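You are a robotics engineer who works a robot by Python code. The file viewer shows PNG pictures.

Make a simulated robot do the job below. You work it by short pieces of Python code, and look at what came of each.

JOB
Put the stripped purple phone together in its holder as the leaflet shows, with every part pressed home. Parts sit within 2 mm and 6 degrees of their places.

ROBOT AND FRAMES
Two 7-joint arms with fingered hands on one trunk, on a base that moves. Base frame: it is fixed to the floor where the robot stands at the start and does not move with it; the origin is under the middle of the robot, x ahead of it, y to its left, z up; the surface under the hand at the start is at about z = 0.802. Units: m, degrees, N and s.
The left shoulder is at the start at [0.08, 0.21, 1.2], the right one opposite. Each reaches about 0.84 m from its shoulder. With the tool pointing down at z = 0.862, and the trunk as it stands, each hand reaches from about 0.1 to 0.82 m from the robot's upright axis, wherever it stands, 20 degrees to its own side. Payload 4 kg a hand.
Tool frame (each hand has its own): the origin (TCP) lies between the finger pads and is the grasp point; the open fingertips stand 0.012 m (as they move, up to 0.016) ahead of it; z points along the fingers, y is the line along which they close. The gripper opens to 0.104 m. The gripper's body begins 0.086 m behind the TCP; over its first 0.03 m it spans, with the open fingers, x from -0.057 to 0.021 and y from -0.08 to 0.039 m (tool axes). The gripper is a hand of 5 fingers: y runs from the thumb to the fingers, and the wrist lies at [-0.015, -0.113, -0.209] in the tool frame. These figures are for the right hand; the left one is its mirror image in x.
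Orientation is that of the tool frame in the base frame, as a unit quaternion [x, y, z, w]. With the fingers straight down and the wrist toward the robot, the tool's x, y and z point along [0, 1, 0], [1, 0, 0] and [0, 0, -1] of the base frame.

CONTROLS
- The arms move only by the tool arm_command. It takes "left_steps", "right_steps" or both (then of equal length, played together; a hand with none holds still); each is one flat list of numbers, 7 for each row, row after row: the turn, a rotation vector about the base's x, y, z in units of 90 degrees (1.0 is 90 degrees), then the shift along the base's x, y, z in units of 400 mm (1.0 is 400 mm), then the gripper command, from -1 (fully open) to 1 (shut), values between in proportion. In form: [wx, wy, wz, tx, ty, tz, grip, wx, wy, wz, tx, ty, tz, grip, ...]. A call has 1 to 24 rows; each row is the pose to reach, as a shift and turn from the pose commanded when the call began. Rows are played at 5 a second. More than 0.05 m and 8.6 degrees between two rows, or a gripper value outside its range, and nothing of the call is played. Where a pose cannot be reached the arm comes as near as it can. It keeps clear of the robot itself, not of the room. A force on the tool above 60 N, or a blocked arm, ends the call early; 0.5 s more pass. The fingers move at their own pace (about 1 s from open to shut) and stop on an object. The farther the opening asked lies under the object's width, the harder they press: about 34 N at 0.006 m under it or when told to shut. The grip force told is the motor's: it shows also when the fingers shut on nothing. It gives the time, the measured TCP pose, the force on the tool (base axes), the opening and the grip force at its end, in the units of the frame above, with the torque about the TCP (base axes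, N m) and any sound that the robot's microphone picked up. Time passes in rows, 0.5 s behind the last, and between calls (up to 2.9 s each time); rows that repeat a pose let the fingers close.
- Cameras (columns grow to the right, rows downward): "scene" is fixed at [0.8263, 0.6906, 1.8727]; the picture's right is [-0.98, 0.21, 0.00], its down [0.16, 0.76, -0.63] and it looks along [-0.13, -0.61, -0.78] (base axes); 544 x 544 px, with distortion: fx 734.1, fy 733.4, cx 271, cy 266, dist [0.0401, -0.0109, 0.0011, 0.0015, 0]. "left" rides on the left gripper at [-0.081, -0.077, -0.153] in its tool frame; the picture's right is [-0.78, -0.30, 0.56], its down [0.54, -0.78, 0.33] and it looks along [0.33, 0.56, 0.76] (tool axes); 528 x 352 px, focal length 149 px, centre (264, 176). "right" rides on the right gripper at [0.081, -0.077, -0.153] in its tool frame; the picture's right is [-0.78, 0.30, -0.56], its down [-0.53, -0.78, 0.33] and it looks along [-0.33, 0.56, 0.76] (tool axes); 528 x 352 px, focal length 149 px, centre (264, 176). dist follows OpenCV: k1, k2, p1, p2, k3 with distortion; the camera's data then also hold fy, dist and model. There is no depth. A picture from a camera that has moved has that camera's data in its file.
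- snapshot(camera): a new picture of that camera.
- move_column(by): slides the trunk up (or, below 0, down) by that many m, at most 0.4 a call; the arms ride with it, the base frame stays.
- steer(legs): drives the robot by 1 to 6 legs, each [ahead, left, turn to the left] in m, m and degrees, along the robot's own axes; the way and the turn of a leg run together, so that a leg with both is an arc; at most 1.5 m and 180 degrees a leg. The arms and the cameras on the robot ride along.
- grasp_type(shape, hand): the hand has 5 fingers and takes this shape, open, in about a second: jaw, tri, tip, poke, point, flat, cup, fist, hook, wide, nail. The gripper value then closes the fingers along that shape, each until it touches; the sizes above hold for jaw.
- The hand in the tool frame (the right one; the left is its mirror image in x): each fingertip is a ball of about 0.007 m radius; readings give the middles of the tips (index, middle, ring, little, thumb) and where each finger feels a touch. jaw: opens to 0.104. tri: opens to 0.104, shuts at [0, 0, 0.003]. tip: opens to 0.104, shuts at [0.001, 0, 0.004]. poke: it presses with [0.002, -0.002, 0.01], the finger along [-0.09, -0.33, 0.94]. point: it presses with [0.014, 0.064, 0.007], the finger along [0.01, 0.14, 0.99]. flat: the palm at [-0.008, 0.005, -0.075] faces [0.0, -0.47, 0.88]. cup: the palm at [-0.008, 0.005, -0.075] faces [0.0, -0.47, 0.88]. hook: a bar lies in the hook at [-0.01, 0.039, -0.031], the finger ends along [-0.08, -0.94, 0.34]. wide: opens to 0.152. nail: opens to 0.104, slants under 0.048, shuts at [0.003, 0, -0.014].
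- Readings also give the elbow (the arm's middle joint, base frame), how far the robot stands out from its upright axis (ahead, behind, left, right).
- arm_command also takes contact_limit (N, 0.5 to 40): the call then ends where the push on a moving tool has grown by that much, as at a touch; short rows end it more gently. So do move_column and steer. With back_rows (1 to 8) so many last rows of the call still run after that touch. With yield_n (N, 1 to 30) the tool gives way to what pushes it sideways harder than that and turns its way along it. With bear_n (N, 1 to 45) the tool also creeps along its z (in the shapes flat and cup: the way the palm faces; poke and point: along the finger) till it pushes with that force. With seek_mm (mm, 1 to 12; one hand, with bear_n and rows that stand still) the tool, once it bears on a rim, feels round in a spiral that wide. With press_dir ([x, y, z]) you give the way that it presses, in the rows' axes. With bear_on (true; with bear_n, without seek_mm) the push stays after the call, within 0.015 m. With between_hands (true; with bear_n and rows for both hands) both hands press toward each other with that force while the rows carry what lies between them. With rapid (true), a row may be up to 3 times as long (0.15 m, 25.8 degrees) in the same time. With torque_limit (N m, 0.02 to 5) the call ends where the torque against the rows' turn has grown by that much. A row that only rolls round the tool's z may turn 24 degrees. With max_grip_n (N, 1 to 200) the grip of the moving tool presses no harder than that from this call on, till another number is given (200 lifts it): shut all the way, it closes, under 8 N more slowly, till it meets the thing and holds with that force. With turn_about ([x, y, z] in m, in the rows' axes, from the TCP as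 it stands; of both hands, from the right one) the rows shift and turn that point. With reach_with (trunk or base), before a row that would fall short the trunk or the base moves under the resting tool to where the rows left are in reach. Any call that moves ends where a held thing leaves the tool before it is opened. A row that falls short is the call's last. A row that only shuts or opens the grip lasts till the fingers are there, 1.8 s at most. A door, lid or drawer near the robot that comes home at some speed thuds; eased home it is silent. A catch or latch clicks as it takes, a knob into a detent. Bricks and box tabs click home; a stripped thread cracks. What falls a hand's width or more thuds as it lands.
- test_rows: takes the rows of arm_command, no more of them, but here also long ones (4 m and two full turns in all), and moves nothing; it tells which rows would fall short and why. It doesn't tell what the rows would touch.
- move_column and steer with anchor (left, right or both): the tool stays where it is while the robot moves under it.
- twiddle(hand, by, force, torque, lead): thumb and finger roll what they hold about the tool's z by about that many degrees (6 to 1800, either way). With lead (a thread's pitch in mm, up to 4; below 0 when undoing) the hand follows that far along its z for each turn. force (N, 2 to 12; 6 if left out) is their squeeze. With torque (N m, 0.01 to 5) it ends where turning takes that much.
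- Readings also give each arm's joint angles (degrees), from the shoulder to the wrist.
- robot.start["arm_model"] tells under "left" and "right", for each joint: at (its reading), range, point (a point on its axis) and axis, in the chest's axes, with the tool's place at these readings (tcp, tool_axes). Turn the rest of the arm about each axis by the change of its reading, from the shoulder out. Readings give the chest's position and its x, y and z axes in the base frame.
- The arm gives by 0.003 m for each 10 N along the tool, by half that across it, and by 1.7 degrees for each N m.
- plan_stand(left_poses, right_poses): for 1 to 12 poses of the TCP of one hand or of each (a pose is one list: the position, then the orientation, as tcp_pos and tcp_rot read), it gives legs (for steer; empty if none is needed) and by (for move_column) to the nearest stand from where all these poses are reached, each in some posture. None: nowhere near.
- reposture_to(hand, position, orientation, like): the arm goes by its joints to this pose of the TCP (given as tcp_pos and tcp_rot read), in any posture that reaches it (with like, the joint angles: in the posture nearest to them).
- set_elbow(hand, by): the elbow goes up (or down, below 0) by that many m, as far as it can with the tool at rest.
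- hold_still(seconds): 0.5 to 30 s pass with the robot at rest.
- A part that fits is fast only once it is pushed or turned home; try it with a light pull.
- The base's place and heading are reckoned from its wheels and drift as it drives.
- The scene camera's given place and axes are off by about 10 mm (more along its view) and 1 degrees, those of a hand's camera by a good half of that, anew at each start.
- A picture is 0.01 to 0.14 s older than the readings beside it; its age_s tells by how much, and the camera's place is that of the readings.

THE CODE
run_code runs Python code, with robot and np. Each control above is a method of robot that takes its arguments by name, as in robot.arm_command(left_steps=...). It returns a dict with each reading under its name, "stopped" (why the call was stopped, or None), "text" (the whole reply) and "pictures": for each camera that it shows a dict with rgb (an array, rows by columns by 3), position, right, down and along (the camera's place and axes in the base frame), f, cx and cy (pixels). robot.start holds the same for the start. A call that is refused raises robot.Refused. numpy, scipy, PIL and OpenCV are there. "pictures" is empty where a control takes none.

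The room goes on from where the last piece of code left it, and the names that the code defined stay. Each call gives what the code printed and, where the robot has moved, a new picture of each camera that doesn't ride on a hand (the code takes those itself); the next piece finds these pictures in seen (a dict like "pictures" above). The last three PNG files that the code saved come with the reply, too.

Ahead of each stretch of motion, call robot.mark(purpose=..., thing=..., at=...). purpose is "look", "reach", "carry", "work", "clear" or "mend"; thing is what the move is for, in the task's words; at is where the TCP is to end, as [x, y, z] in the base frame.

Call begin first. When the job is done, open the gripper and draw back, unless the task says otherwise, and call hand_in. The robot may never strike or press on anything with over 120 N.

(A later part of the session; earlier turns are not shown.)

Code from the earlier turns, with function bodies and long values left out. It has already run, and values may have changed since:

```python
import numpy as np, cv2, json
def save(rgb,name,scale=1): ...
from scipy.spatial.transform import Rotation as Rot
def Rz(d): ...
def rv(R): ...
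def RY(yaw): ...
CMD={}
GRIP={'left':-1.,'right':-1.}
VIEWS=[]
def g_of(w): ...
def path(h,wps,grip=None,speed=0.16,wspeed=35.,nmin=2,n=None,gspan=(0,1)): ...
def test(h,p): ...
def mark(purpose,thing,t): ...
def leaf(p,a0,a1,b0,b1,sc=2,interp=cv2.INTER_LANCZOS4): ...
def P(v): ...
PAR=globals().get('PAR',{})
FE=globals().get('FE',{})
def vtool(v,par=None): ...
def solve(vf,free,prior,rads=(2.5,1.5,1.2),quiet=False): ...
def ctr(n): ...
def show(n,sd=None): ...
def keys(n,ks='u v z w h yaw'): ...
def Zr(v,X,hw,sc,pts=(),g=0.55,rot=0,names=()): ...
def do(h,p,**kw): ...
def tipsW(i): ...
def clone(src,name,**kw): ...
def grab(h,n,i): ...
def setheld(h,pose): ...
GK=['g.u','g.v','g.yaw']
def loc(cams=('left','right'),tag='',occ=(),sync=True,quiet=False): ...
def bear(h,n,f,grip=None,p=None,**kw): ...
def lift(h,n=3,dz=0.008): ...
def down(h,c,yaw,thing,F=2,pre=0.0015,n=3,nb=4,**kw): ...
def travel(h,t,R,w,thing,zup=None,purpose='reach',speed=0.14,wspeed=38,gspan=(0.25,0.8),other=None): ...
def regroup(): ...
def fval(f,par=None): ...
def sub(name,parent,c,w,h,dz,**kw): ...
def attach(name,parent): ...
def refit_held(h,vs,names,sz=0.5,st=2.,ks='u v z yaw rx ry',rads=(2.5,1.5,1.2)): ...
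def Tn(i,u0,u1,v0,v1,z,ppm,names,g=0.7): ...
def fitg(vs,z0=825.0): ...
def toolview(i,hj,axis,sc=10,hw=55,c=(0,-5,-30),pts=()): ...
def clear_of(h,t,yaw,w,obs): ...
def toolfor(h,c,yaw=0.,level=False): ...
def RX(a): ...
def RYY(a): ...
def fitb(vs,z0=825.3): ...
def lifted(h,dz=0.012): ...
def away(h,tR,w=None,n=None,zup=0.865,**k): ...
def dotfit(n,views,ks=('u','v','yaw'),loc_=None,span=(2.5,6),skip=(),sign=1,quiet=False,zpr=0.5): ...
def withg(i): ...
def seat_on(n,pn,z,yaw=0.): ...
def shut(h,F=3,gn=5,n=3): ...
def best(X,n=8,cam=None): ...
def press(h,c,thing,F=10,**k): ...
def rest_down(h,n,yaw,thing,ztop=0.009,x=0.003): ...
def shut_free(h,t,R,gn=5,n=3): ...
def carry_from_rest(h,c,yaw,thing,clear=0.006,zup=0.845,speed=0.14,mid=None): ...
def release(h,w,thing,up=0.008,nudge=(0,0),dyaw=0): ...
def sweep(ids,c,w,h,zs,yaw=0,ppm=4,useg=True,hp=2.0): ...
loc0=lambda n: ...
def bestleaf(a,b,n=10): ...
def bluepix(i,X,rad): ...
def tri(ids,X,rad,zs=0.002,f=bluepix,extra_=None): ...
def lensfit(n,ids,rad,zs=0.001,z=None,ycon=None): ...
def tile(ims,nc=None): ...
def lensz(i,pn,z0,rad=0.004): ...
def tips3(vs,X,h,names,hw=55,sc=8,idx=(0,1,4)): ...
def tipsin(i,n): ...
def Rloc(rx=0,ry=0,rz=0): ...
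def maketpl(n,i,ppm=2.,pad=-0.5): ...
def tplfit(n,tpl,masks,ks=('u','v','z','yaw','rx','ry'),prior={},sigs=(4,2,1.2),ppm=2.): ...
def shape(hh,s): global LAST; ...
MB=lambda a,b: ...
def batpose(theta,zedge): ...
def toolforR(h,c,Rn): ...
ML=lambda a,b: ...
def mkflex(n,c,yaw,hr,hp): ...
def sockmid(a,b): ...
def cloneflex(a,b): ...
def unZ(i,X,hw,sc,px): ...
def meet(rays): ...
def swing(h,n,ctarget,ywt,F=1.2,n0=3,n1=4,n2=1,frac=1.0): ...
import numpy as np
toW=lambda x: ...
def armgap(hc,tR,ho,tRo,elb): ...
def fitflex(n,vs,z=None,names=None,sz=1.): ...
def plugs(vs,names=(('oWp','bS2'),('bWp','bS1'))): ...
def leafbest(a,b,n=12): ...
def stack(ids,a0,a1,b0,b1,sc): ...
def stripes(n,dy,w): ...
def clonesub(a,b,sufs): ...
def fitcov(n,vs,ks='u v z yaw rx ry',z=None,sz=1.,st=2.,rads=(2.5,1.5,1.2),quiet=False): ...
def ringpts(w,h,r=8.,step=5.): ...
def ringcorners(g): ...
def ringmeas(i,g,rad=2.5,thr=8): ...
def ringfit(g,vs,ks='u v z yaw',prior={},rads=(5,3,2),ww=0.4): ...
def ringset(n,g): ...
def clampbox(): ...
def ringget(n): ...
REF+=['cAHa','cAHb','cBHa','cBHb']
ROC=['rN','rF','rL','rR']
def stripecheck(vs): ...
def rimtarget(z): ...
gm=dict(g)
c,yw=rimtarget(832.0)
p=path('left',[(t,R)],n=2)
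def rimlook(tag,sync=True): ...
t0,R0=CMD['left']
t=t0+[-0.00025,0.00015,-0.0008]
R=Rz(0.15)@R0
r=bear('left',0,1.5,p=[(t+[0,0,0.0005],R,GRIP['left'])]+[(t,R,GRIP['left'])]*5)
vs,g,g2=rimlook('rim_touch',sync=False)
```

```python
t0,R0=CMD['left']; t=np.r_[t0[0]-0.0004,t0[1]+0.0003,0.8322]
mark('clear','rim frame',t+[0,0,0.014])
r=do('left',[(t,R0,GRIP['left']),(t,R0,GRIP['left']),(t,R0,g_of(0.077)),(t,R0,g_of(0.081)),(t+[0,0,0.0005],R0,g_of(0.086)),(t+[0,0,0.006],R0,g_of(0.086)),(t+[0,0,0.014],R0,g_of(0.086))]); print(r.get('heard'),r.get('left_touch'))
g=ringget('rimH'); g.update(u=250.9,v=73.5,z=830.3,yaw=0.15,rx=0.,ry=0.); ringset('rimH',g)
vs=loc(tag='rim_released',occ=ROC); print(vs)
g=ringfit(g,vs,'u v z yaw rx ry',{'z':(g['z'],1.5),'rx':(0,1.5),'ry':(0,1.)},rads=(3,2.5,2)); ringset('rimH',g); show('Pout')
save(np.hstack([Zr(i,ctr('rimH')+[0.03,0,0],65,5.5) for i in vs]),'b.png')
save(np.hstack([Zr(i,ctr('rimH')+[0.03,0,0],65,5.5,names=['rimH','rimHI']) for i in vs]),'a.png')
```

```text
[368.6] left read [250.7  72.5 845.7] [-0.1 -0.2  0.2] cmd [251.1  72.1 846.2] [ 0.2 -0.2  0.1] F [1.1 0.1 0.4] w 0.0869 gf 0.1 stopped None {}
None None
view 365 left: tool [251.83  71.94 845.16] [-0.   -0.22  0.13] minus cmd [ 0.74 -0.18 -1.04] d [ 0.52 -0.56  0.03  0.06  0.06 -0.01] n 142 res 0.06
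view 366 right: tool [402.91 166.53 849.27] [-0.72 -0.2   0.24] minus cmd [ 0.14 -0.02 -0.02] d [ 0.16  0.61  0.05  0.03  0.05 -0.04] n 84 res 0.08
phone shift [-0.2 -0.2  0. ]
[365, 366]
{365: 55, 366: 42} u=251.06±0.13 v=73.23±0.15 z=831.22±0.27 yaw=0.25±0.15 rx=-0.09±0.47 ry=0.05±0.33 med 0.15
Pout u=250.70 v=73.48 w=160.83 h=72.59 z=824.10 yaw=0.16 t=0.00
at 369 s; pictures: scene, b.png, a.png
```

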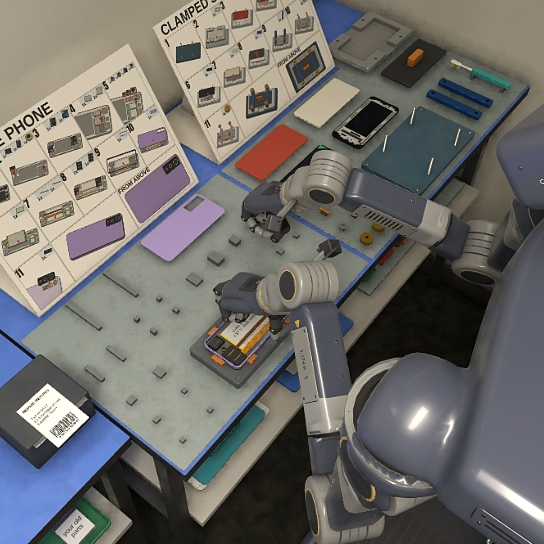

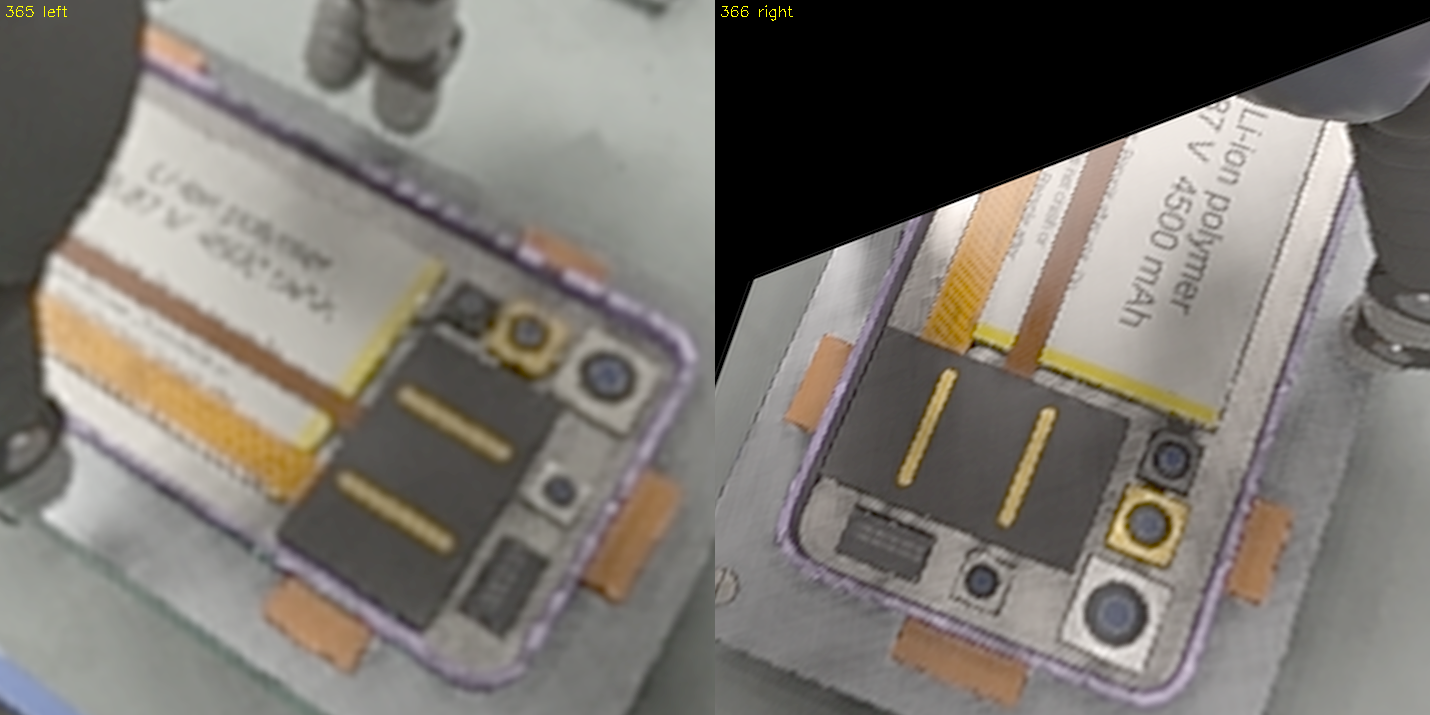

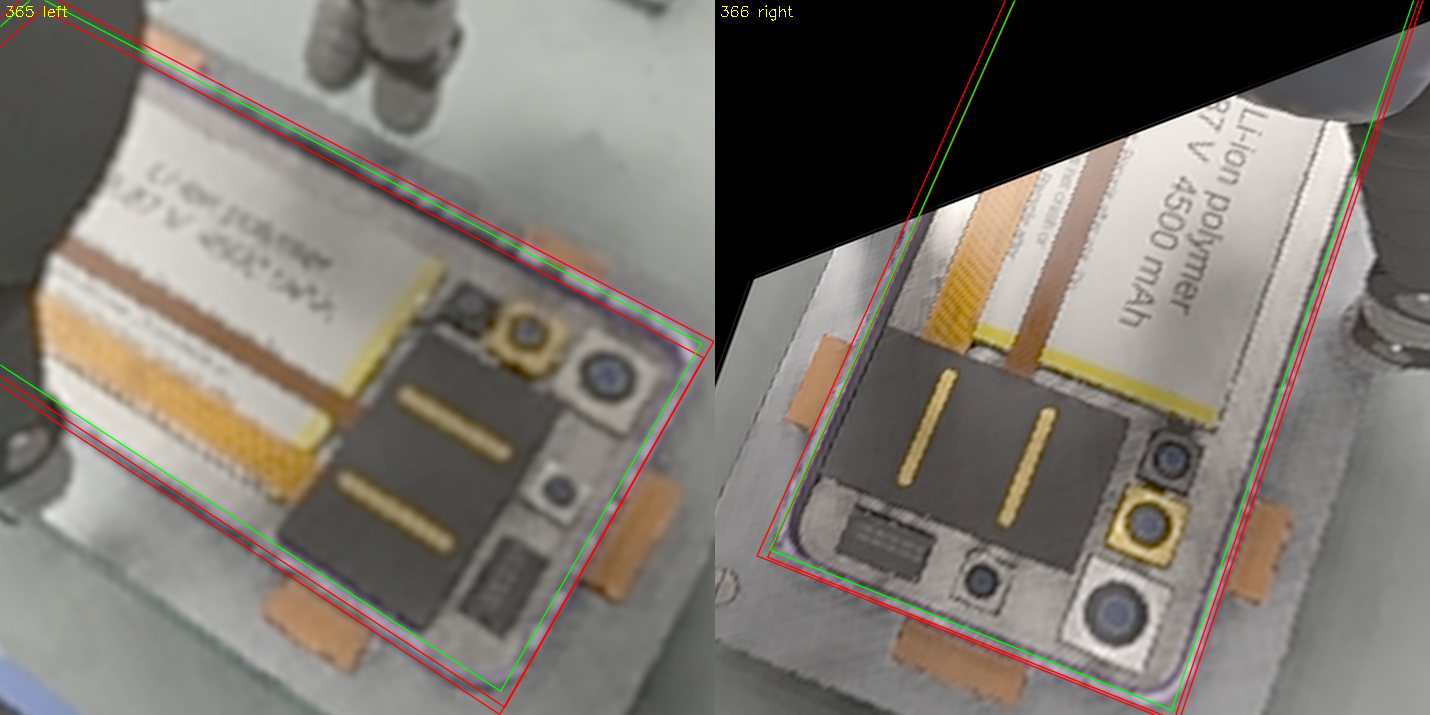

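```python
c=ctr('rimH'); R=RY(0.2); t=np.r_[c[0],c[1]-0.0002,0.8455]; mark('work','rim frame',t-[0,0,0.004])
r=do('left',[(t,R,g_of(0.062))]*2); print([r['left_fingertips'][k] for k in (0,1,4)])
r=bear('left',0,3,p=[(t-[0,0,0.001],R,GRIP['left'])]*5); print(r.get('left_touch'),r.get('heard'))
vs=loc(tag='rim_touch2',occ=ROC,sync=False); print(vs,tipsW(vs[0])[[0,1,4]]*1000); CMD['left']=(np.r_[vtool(VIEWS[vs[0]])[0][:2],CMD['left'][0][2]],vtool(VIEWS[vs[0]])[1])
g=ringfit(g,vs,'u v z yaw rx ry',{'z':(g['z'],1.5),'rx':(0,1.5),'ry':(0,1.)},rads=(3,2.5,2)); ringset('rimH',g)
save(np.hstack([Zr(i,ctr('rimH')+[0.03,0,0],65,5.5) for i in vs]),'b.png')
```

```text
[369.5] left read [251.7  74.2 846.5] [-0.1 -0.2  0.2] cmd [251.1  73.  845.5] [0.  0.  0.2] F [ 0.9  0.1 -0.1] w 0.0656 gf 1.0 stopped None {}
[[-0.008, 0.0385, 0.0031], [0.0091, 0.0393, 0.0038], [0.0003, -0.0402, 0.003]]
[370.6] left read [250.7  73.4 840.8] [ 0.1 -0.1  0.2] cmd [251.1  73.  844.5] [0.  0.  0.2] F [ 0.4 -0.2  2.9] w 0.0623 gf 0.0 stopped None {'left_mean force': [0.01, -0.19, 1.23], 'left_touch': [None, [0.0123, 0.0364, 0.0123], None, None, [-0.0003, -0.0392, 0.0107]], 'right_mean force': [-0.11, 0.02, -0.25]}
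[None, [0.0123, 0.0364, 0.0123], None, None, [-0.0003, -0.0392, 0.0107]] None
view 367 left: tool [250.73  73.34 841.25] [ 0.14 -0.16  0.1 ] minus cmd [-0.33  0.3   1.4 ] d [-0.86  0.    0.49  0.11  0.01 -0.03] n 148 res 0.06
view 368 right: tool [402.78 166.35 849.3 ] [-0.72 -0.21  0.24] minus cmd [-0.13 -0.19  0.03] d [ 0.1   0.56  0.08  0.03  0.04 -0.05] n 85 res 0.1
phone shift [-0.2 -0.2  0. ]
[367, 368] [[258.57041649 111.85796147 837.76705469]
 [242.07317598 111.2308589  837.12068178]
 [250.80450402  34.34387723 837.85277481]]
{367: 50, 368: 35} u=251.10±0.13 v=73.62±0.16 z=831.07±0.29 yaw=-0.04±0.16 rx=-1.05±0.48 ry=-0.07±0.34 med 0.16
at 371 s; pictures: scene, b.png
```

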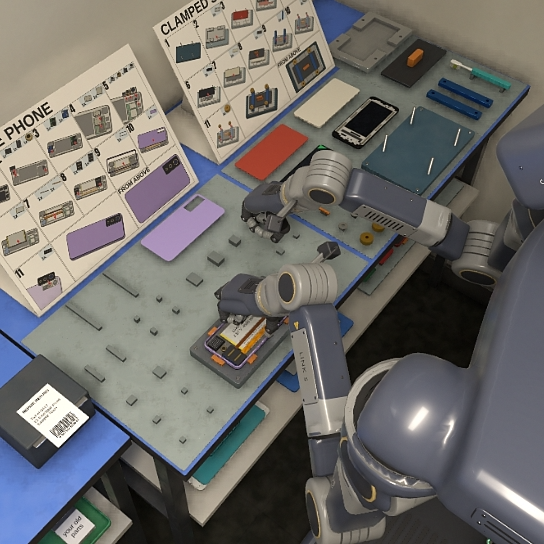

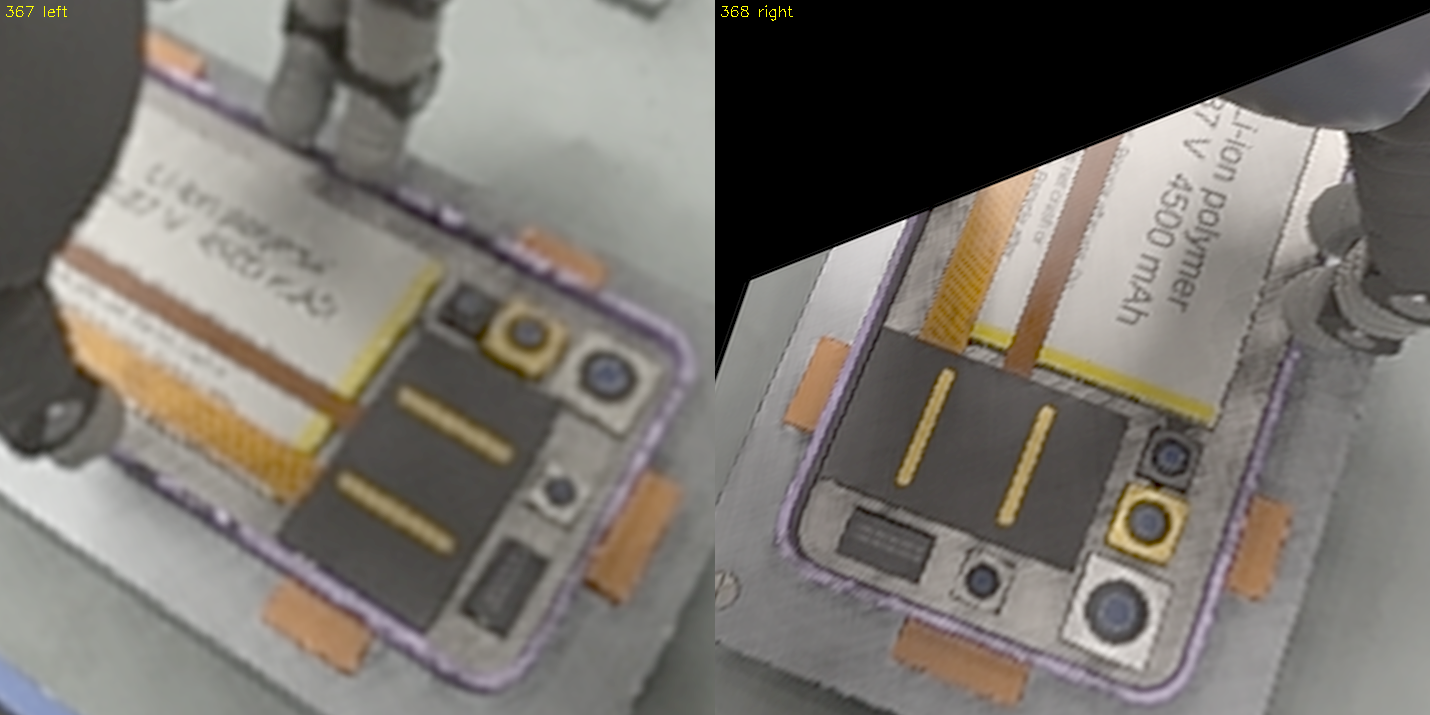

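```python
t0,R0=CMD['left']; t=t0+[0,0.0007,0]
r=bear('left',0,3,p=[((t0+t)/2,R0,GRIP['left'])]+[(t,R0,GRIP['left'])]*3); print(r.get('left_touch'),r.get('heard'),r['left_moment'])
vs=loc(tag='rim_nudge',occ=ROC,sync=False); print(vs,tipsW(vs[0])[[0,1,4]]*1000); CMD['left']=(np.r_[vtool(VIEWS[vs[0]])[0][:2],CMD['left'][0][2]],vtool(VIEWS[vs[0]])[1])
g=ringfit(g,vs,'u v z yaw rx ry',{'z':(g['z'],1.5),'rx':(0,1.5),'ry':(0,1.)},rads=(3,2.5,2)); ringset('rimH',g)
save(np.hstack([Zr(i,ctr('rimH')+[0.03,0,0],65,5.5) for i in vs]),'b.png')
```

```text
[371.7] left read [250.6  73.6 840.6] [ 0.1 -0.3  0.2] cmd [250.7  74.  839.8] [ 0.1 -0.2  0.1] F [-0.5 -0.2  3.7] w 0.0606 gf 0.0 stopped None {'left_mean force': [-0.28, -0.17, 3.18], 'left_touch': [None, [0.0111, 0.0374, 0.0123], None, None, [0.0001, -0.0389, 0.0102]], 'right_mean force': [0.26, 0.35, -0.09]}
[None, [0.0111, 0.0374, 0.0123], None, None, [0.0001, -0.0389, 0.0102]] None [0.0, -0.06, -0.02]
view 369 left: tool [250.43  73.6  840.99] [ 0.19 -0.19  0.1 ] minus cmd [-0.3  -0.43  1.74] d [-0.96 -0.03  0.44  0.1   0.05 -0.03] n 150 res 0.06
view 370 right: tool [402.88 166.24 849.3 ] [-0.68 -0.21  0.25] minus cmd [-0.03 -0.29  0.03] d [ 0.12  0.51  0.02  0.06  0.05 -0.03] n 84 res 0.09
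phone shift [-0.2 -0.2  0. ]
[369, 370] [[258.27707718 112.12938845 837.54758281]
 [241.78013881 111.50412155 836.8917889 ]
 [250.50528179  34.61584727 837.55899047]]
{369: 52, 370: 37} u=251.06±0.12 v=73.76±0.16 z=831.10±0.33 yaw=0.05±0.17 rx=-1.72±0.47 ry=0.06±0.35 med 0.16
at 372 s; pictures: scene, b.png
```

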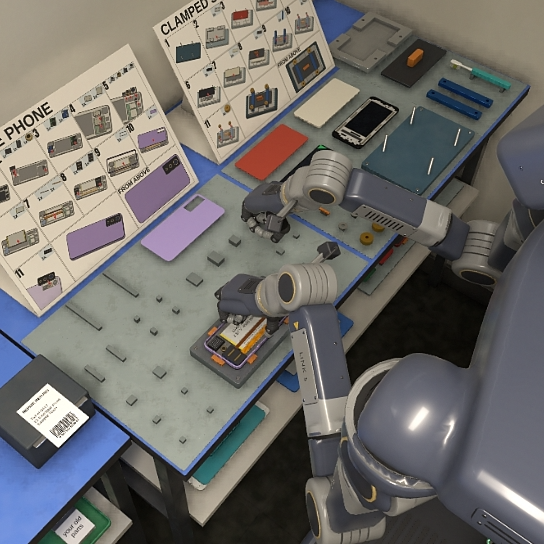

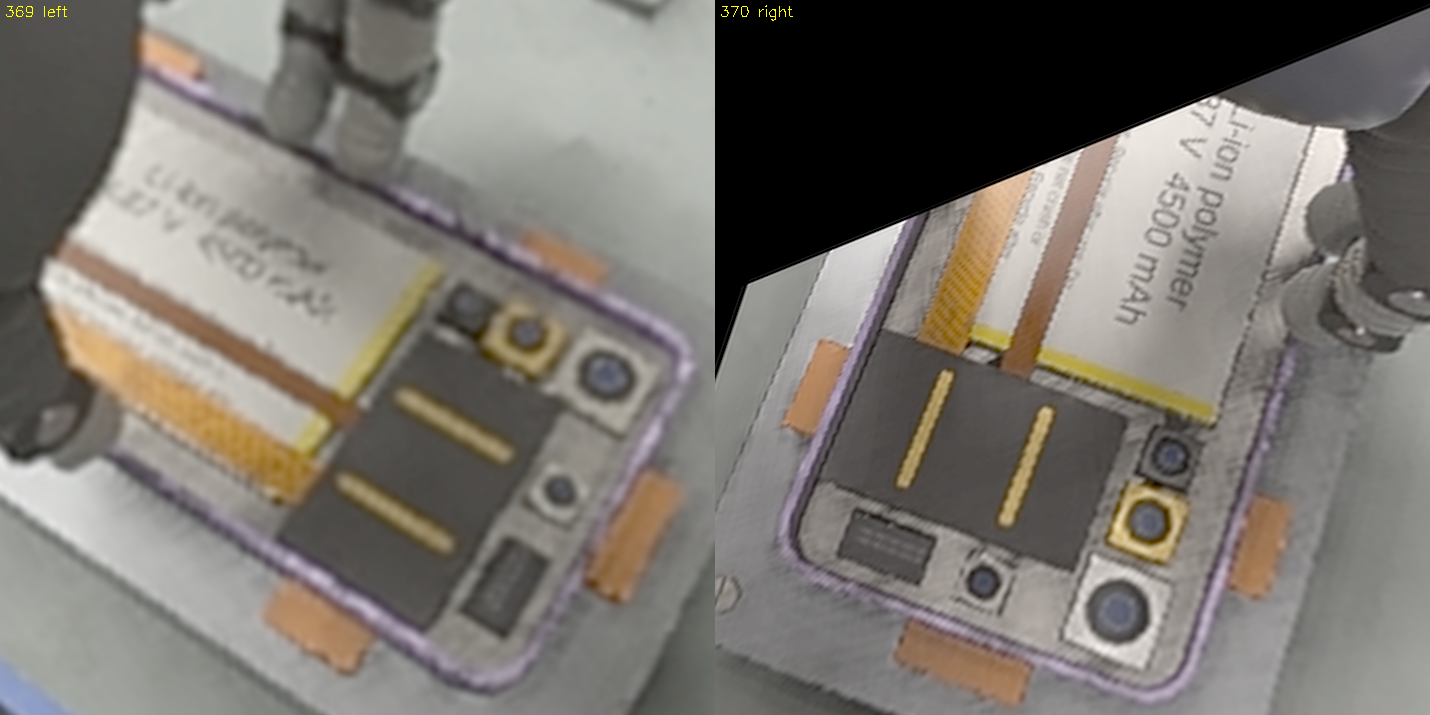

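```python
t0,R0=CMD['left']; Q=Rot.from_rotvec([np.radians(1.0),0,0]).as_matrix(); R=Q@R0; t=t0+[0,-0.0003,0]
r=bear('left',0,12,p=[(t,R,GRIP['left'])]*6); print(r.get('left_touch'),r.get('heard'),r['left_moment'],[r['left_fingertips'][k] for k in (0,1,4)])
vs=loc(tag='rim_press',occ=ROC,sync=False); print(vs,tipsW(vs[0])[[0,1,4]]*1000); CMD['left']=(np.r_[vtool(VIEWS[vs[0]])[0][:2],CMD['left'][0][2]],vtool(VIEWS[vs[0]])[1])
g.update(z=830.,rx=-0.5); g=ringfit(g,vs,'u v z yaw rx ry',{'z':(g['z'],1.5),'rx':(0,1.5),'ry':(0,1.)},rads=(3,2.5,2)); ringset('rimH',g)
save(np.hstack([Zr(i,ctr('rimH')+[0.03,0,0],65,5.5) for i in vs]),'b.png')
```

```text
[373.1] left read [250.5  74.5 839.9] [1.4 0.1 0. ] cmd [250.4  73.3 839.2] [ 1.2 -0.2  0.1] F [ 0.4 -1.3 12.4] w 0.0627 gf 0.1 stopped None {'left_mean force': [-0.51, 0.51, 10.5], 'left_touch': [None, [0.0107, 0.0371, 0.0109], None, None, [-0.0008, -0.0389, 0.0085]], 'right_mean force': [0.0, -0.33, -0.01], 'heard': 'snap'}
[None, [0.0107, 0.0371, 0.0109], None, None, [-0.0008, -0.0389, 0.0085]] snap [-0.05, -0.17, 0.0] [[-0.0079, 0.0385, 0.0036], [0.0087, 0.0373, 0.0038], [0.0, -0.039, 0.0033]]
view 371 left: tool [250.78  73.99 839.33] [ 1.54  0.13 -0.06] minus cmd [0.35 0.68 5.13] d [-0.52 -0.46 -0.26  0.15  0.07 -0.05] n 147 res 0.06
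view 372 right: tool [403.   165.82 849.32] [-0.66 -0.16  0.27] minus cmd [ 0.09 -0.71  0.05] d [ 0.09 -0.08  0.74  0.01 -0.01 -0.04] n 86 res 0.11
phone shift [-0.2 -0.2  0. ]
[371, 372] [[258.71397034 112.56142283 836.74513332]
 [242.11220289 111.38499724 836.55189657]
 [250.72694916  35.08996733 834.97564858]]
{371: 53, 372: 35} u=251.22±0.10 v=73.79±0.15 z=830.45±0.25 yaw=0.04±0.15 rx=0.08±0.45 ry=0.33±0.27 med 0.15
at 373 s; pictures: scene, b.png
```

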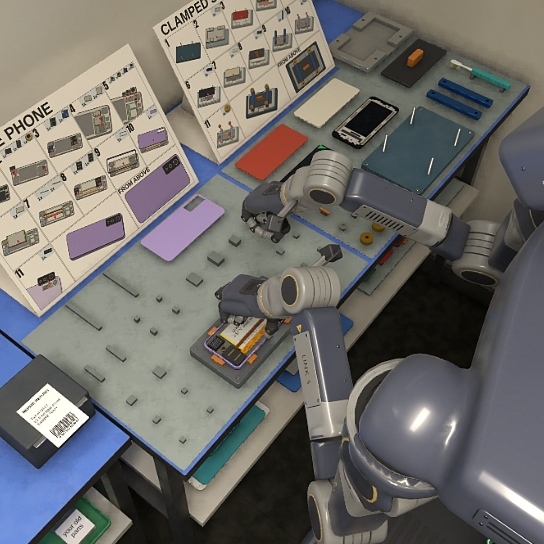

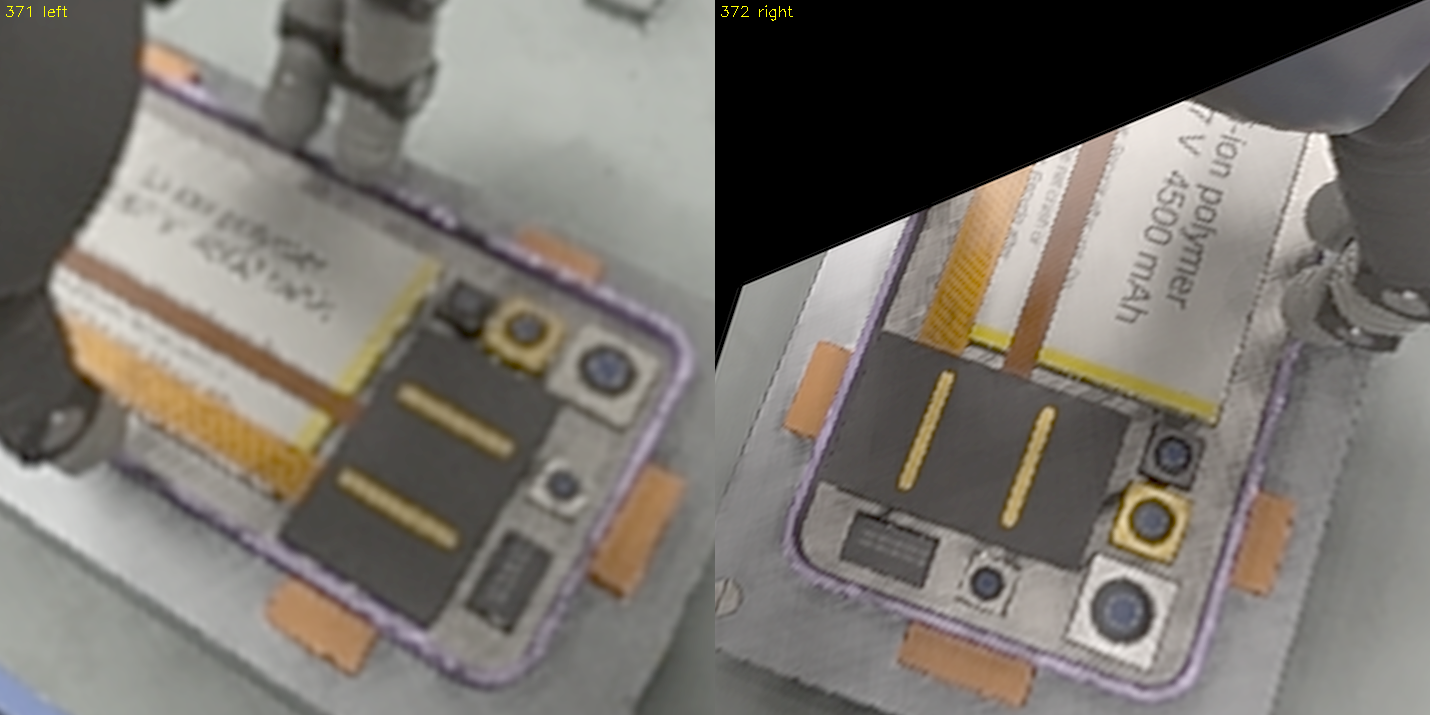

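```python
CMD['left']=(CMD['left'][0]-[0,0,0.002],CMD['left'][1])
tR=(np.array([0.092,0.160,0.856]),RY(0)); mark('clear','rim frame',tR[0])
r=do('left',away('left',tR,zup=0.868,speed=0.13))
g.update(u=250.8,v=73.5,z=829.5,rx=0.,ry=0.); ringset('rimH',g)
vs=loc(tag='rim_done',occ=ROC); print(vs)
g=ringfit(g,vs,'u v z yaw rx ry',{'z':(829.8,1.),'rx':(0,1.5),'ry':(0,1.)},rads=(3,2.5,2))
save(np.hstack([Zr(vs[0],ctr('rimH')-[0.04,0,0],60,6),Zr(vs[1],ctr('rimH')+[0.04,0,0],60,6)]),'b.png')
for X in ([0.353,0.285,0.811],[0.353,0.364,0.811],[0.272,0.325,0.811],[0.436,0.325,0.811]): print(X,best(np.array(X),10))
```

```text
[375.2] left read [ 90.6 159.8 858.6] [-0.5  0.2 -0.2] cmd [ 92. 160. 856.] [ 0.  0. -0.] F [-0.6  0.   0.5] w 0.0626 gf 0.1 stopped None {}
view 373 left: tool [ 91.2  159.17 858.15] [-0.62  0.18 -0.2 ] minus cmd [-0.8  -0.83  2.15] d [ 0.04 -0.58 -0.08 -0.06  0.06  0.01] n 77 res 0.14
view 374 right: tool [402.52 166.59 849.32] [-0.74 -0.21  0.26] minus cmd [-0.39  0.06  0.05] d [ 0.04 -0.71  0.33  0.02  0.03 -0.05] n 92 res 0.11
phone shift [-0.2 -0.2  0. ]
[373, 374]
{373: 47, 374: 46} u=251.36±0.10 v=74.55±0.41 z=828.81±0.23 yaw=0.20±0.07 rx=-5.25±2.08 ry=0.44±0.31 med 0.09
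[0.353, 0.285, 0.811] [(1.69, 349), (1.23, 112), (1.23, 110), (1.11, 114), (1.1, 107), (0.95, 17), (0.95, 15), (0.93, 13), (0.85, 19), (0.78, 10)]
[0.353, 0.364, 0.811] [(1.14, 353), (1.12, 351), (1.03, 349), (0.79, 112), (0.79, 110), (0.74, 114), (0.73, 107), (0.66, 13), (0.65, 17), (0.65, 15)]
[0.272, 0.325, 0.811] [(1.3, 112), (1.3, 110), (1.16, 114), (1.15, 107), (1.07, 353), (1.06, 351), (0.97, 349), (0.63, 309), (0.62, 311), (0.62, 307)]
[0.436, 0.325, 0.811] [(1.05, 17), (1.05, 15), (1.05, 13), (0.93, 19), (0.85, 10), (0.75, 112), (0.75, 110), (0.72, 7), (0.71, 114), (0.7, 107)]
at 375 s; pictures: scene, b.png
```

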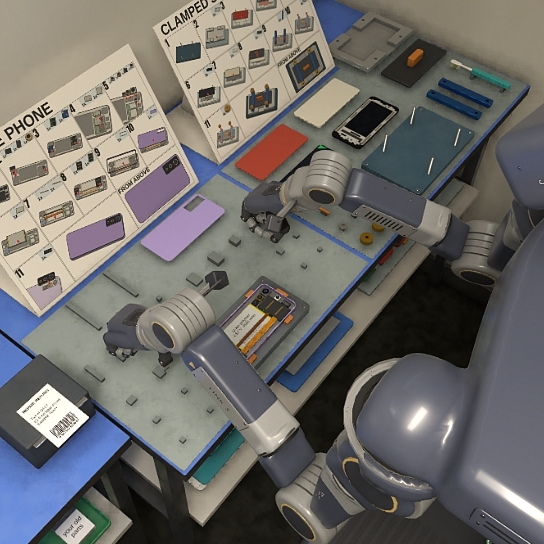

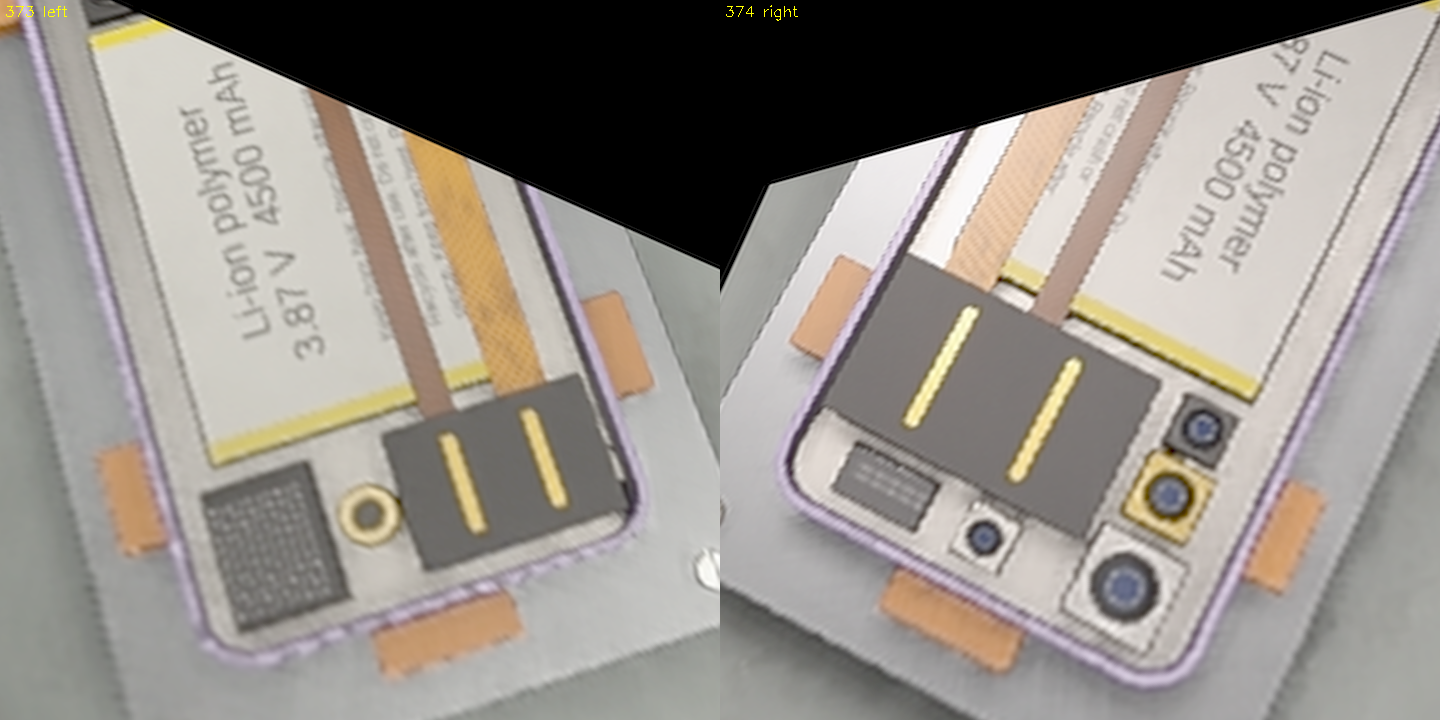

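```python
gp=fval(FE['Pout']); g.update(u=gp['u'],v=gp['v'],z=829.4,yaw=gp['yaw'],rx=0.,ry=0.); ringset('rimH',g)
ims=[Zr(349,np.array([0.30,0.287,0.811]),35,6.5,names=['back']),Zr(353,np.array([0.29,0.36,0.811]),35,6.5,names=['back']),Zr(353,np.array([0.40,0.35,0.811]),35,6.5,names=['back']),
     Zr(110,np.array([0.285,0.30,0.811]),35,6.5),Zr(17,np.array([0.42,0.30,0.811]),35,6.5),Zr(373,np.array([0.32,0.29,0.811]),70,3.25)]
save(np.vstack([np.hstack(ims[:3]),np.hstack(ims[3:])]),'a.png')
clone('back','backF',mode='sil'); PAR['backF.t']=1.0
bv=[349,351,353,110,112,107,114,13,15,17,19,10,309,328,373,374]
sd=solve({i:['backF'] for i in bv},keys('backF','u v w h z yaw t'),{'backF.t':(1,1.)},(2.5,1.5,1.2)); show('backF',sd)
```

```text
fit {349: (11, 0.09), 351: (13, 0.23), 353: (13, 0.73), 110: (47, 0.07), 112: (47, 0.05), 107: (47, 0.08), 114: (47, 0.09), 13: (33, 0.09), 15: (36, 0.1), 17: (39, 0.56), 19: (30, 0.15), 10: (38, 0.1), 309: (28, 0.11), 328: (20, 0.11), 373: (28, 0.37), 374: (44, 0.12)}
backF u=353.29±0.03 v=323.32±4.47 w=165.20±0.13 h=79.53±8.94 z=811.17±0.09 yaw=0.15±0.03 t=1.18±0.14
at 375 s; pictures: a.png
```

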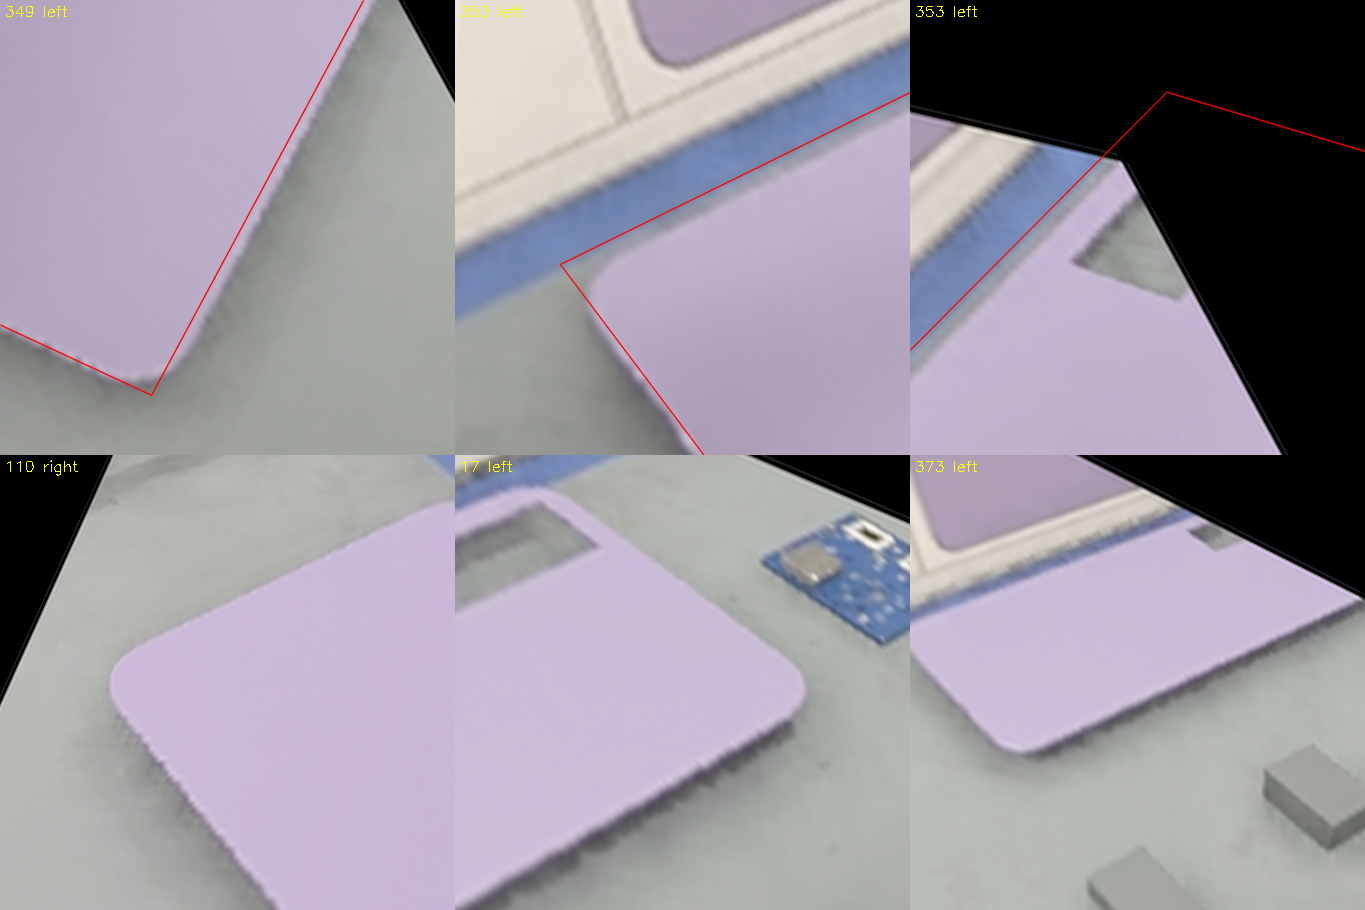

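```python
for k,val in dict(v=322.1,h=77.1,t=1.0).items(): PAR['backF.'+k]=val
FE['backF']['thr']=10
sd=solve({i:['backF'] for i in bv},keys('backF','u v w h z yaw t'),{'backF.t':(1,1.)},(1.5,1.2,1.0)); show('backF',sd)
ims=[Zr(i,np.array([u_,0.284,0.809]),22,10,g=0.5) for i,u_ in ((373,0.283),(374,0.283),(110,0.283),(17,0.425),(374,0.425),(10,0.425))]
save(np.vstack([np.hstack(ims[:3]),np.hstack(ims[3:])]),'a.png')
sc=avg=seen['scene']['rgb']; save(cv2.resize(sc[180:275,130:240],None,fx=9,fy=9,interpolation=cv2.INTER_CUBIC),'b.png')
save(np.vstack([leaf(P(VIEWS[i]),1300,1620,450,800,2.2) for i in (112,)]),'c.png')
```

```text
fit {349: (46, 0.13), 351: (43, 0.12), 353: (42, 0.28), 110: (45, 0.07), 112: (45, 0.06), 107: (64, 0.11), 114: (70, 0.16), 13: (45, 0.08), 15: (45, 0.11), 17: (45, 0.55), 19: (45, 0.14), 10: (45, 0.11), 309: (31, 0.11), 328: (21, 0.21), 373: (33, 0.41), 374: (49, 0.13)}
backF u=353.27±0.02 v=322.09±0.04 w=165.53±0.10 h=76.98±0.09 z=810.94±0.08 yaw=0.18±0.02 t=1.03±0.13
at 375 s; pictures: a.png, b.png, c.png
```

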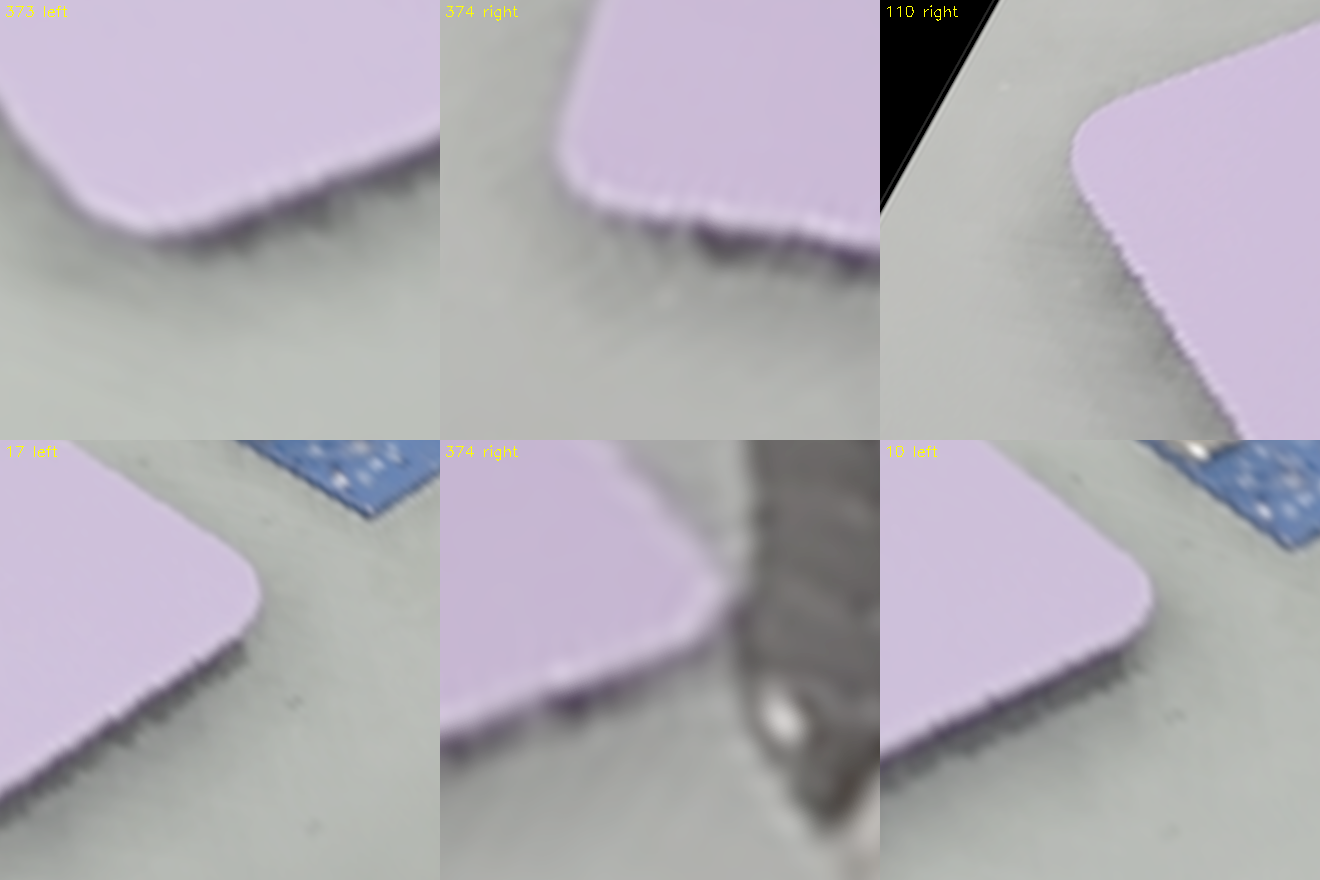

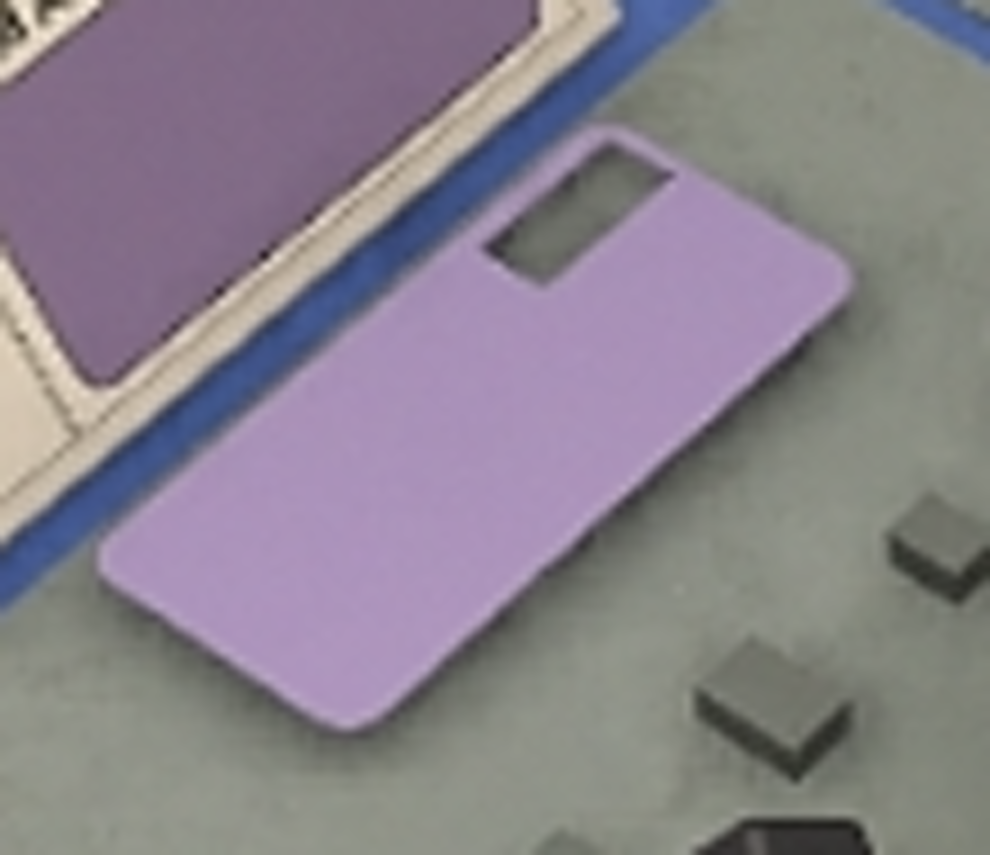

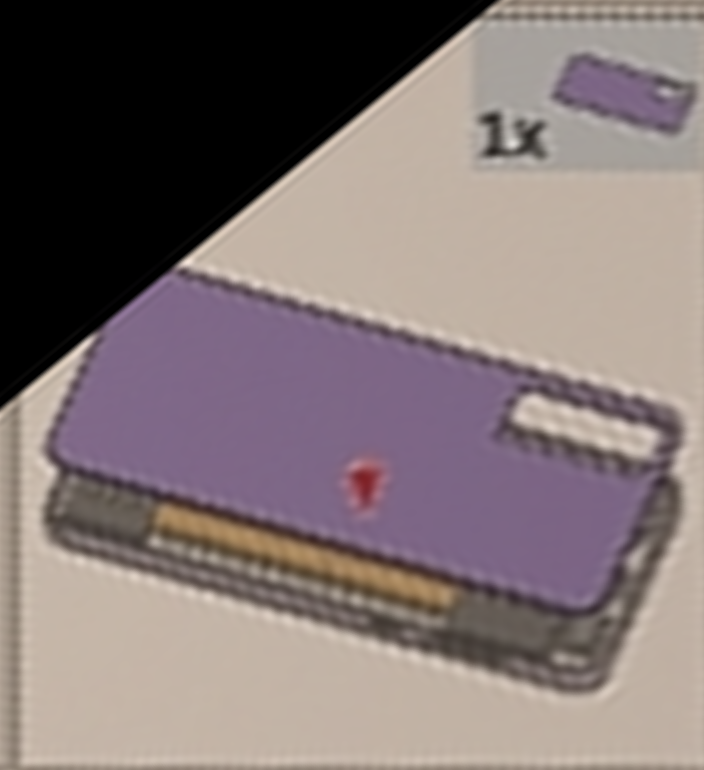

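```python
show('mat')
for k in ('u','v','w','h','z','yaw'): PAR['back.'+k]=PAR['backF.'+k]
PAR['back.w']=165.3; FE['back']['thr']=10
sub('win','backF',(56.5,23.5),45.,21.,0.,pol=-1,ch='PG',thr=8,step=3,mode='top')
sd=solve({i:['win'] for i in (13,15,17,19,10,110,112,107,114,353,351)},keys('win','u v w h'),{},(3,2,1.2)); print([round(PAR['win.'+k],2) for k in 'uvwh'],sd)
cb=ctr('backF'); yb=fval(FE['backF'])['yaw']; R=Rot.from_rotvec([np.radians(1.0),0,0]).as_matrix()@RY(yb)
t=cb+[-0.0045,0,0]; t[2]=0.8144; tb=t.copy(); Rb_=R.copy()
mark('reach','back plate',t)
shape('right','tri')
t0,R0=CMD['right']
p=path('right',[(np.r_[t0[:2]*.35+t[:2]*.65,0.850],R),(t+[0,-0.002,0.026],R),(t+[0,0,0.016],R)],g_of(0.085),gspan=(0.1,0.7),speed=0.13)
test('right',p+[(t,R,p[-1][2])])
```

```text
mat u=250.79 v=183.94 w=515.77 h=372.48 z=801.38 yaw=0.18 t=0.00
fit {13: (40, 0.21), 15: (40, 0.17), 17: (40, 0.95), 19: (40, 0.28), 10: (40, 0.19), 110: (40, 0.17), 112: (40, 0.13), 107: (40, 0.1), 114: (40, 0.14), 353: (5, 0.99), 351: (13, 0.53)}
[np.float64(56.66), np.float64(22.85), np.float64(42.24), np.float64(17.62)] {'win.u': np.float64(0.03275675887510095), 'win.v': np.float64(0.029860338976725655), 'win.w': np.float64(0.06551257097345693), 'win.h': np.float64(0.05971968803708624)}
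right tri [[0.0084, 0.0564, 0.0031], [-0.0085, 0.0558, 0.0049], [-0.0248, -0.0067, -0.0558], [-0.0361, -0.0078, -0.0635], [0.001, -0.0567, 0.0021]] 0.0965 None
every row is in reach
right fingertips at the last pose, as now bent (base frame): [[0.833, -0.264, 0.811], [0.82, -0.277, 0.811], [0.764, -0.237, 0.869], [0.755, -0.243, 0.876], [0.75, -0.182, 0.81]]
at 376 s; pictures: scene
```

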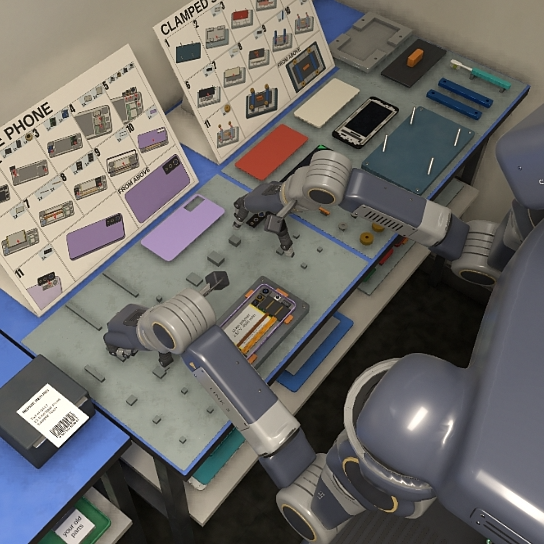

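```python
mark('reach','back plate',tb)
r=do('right',p)
vs=loc(tag='back_hover')
print(vs, r['right_fingertips'], r['right_gripper_width'])
save(VIEWS[vs[1]]['rgb'],'a.png',2)
print(tipsW(vs[1])*1000)
show('back'); show('backF')
```

```text
[378.1] right read [349.7 321.9 827.2] [ 1.  -0.1 -0.1] cmd [348.8 322.1 830.4] [ 1.  -0.   0.2] F [0.9 0.6 0.4] w 0.0843 gf 0.0 stopped None {}
view 375 left: tool [ 91.   158.69 857.94] [-0.54  0.15 -0.15] minus cmd [-0.21 -0.48 -0.21] d [-0.05 -0.62 -0.12  0.05  0.05 -0.01] n 74 res 0.12
view 376 right: tool [349.33 322.15 828.83] [ 1.06 -0.15 -0.17] minus cmd [ 0.55  0.06 -1.57] d [-0.29 -0.03  1.33  0.02 -0.01 -0.07] n 87 res 0.08
phone shift [-0.2 -0.2  0. ]
[375, 376] [[0.0085, 0.0502, 0.0039], [-0.0083, 0.0497, 0.0037], [-0.0251, -0.0074, -0.0548], [-0.037, -0.0083, -0.0623], [-0.0002, -0.0511, 0.0027]] 0.0843
[[340.98747828 372.43879755 825.83325876]
 [357.78529641 371.8838742  826.0685595 ]
 [374.25505367 313.66063164 883.54639106]
 [386.13192664 312.58573036 891.06001041]
 [349.37978122 271.10783089 825.18176163]]
back u=353.27 v=322.09 w=165.30 h=76.98 z=810.94 yaw=0.18 t=0.00
backF u=353.27 v=322.09 w=165.53 h=76.98 z=810.94 yaw=0.18 t=1.03
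at 378 s; pictures: scene, a.png
```

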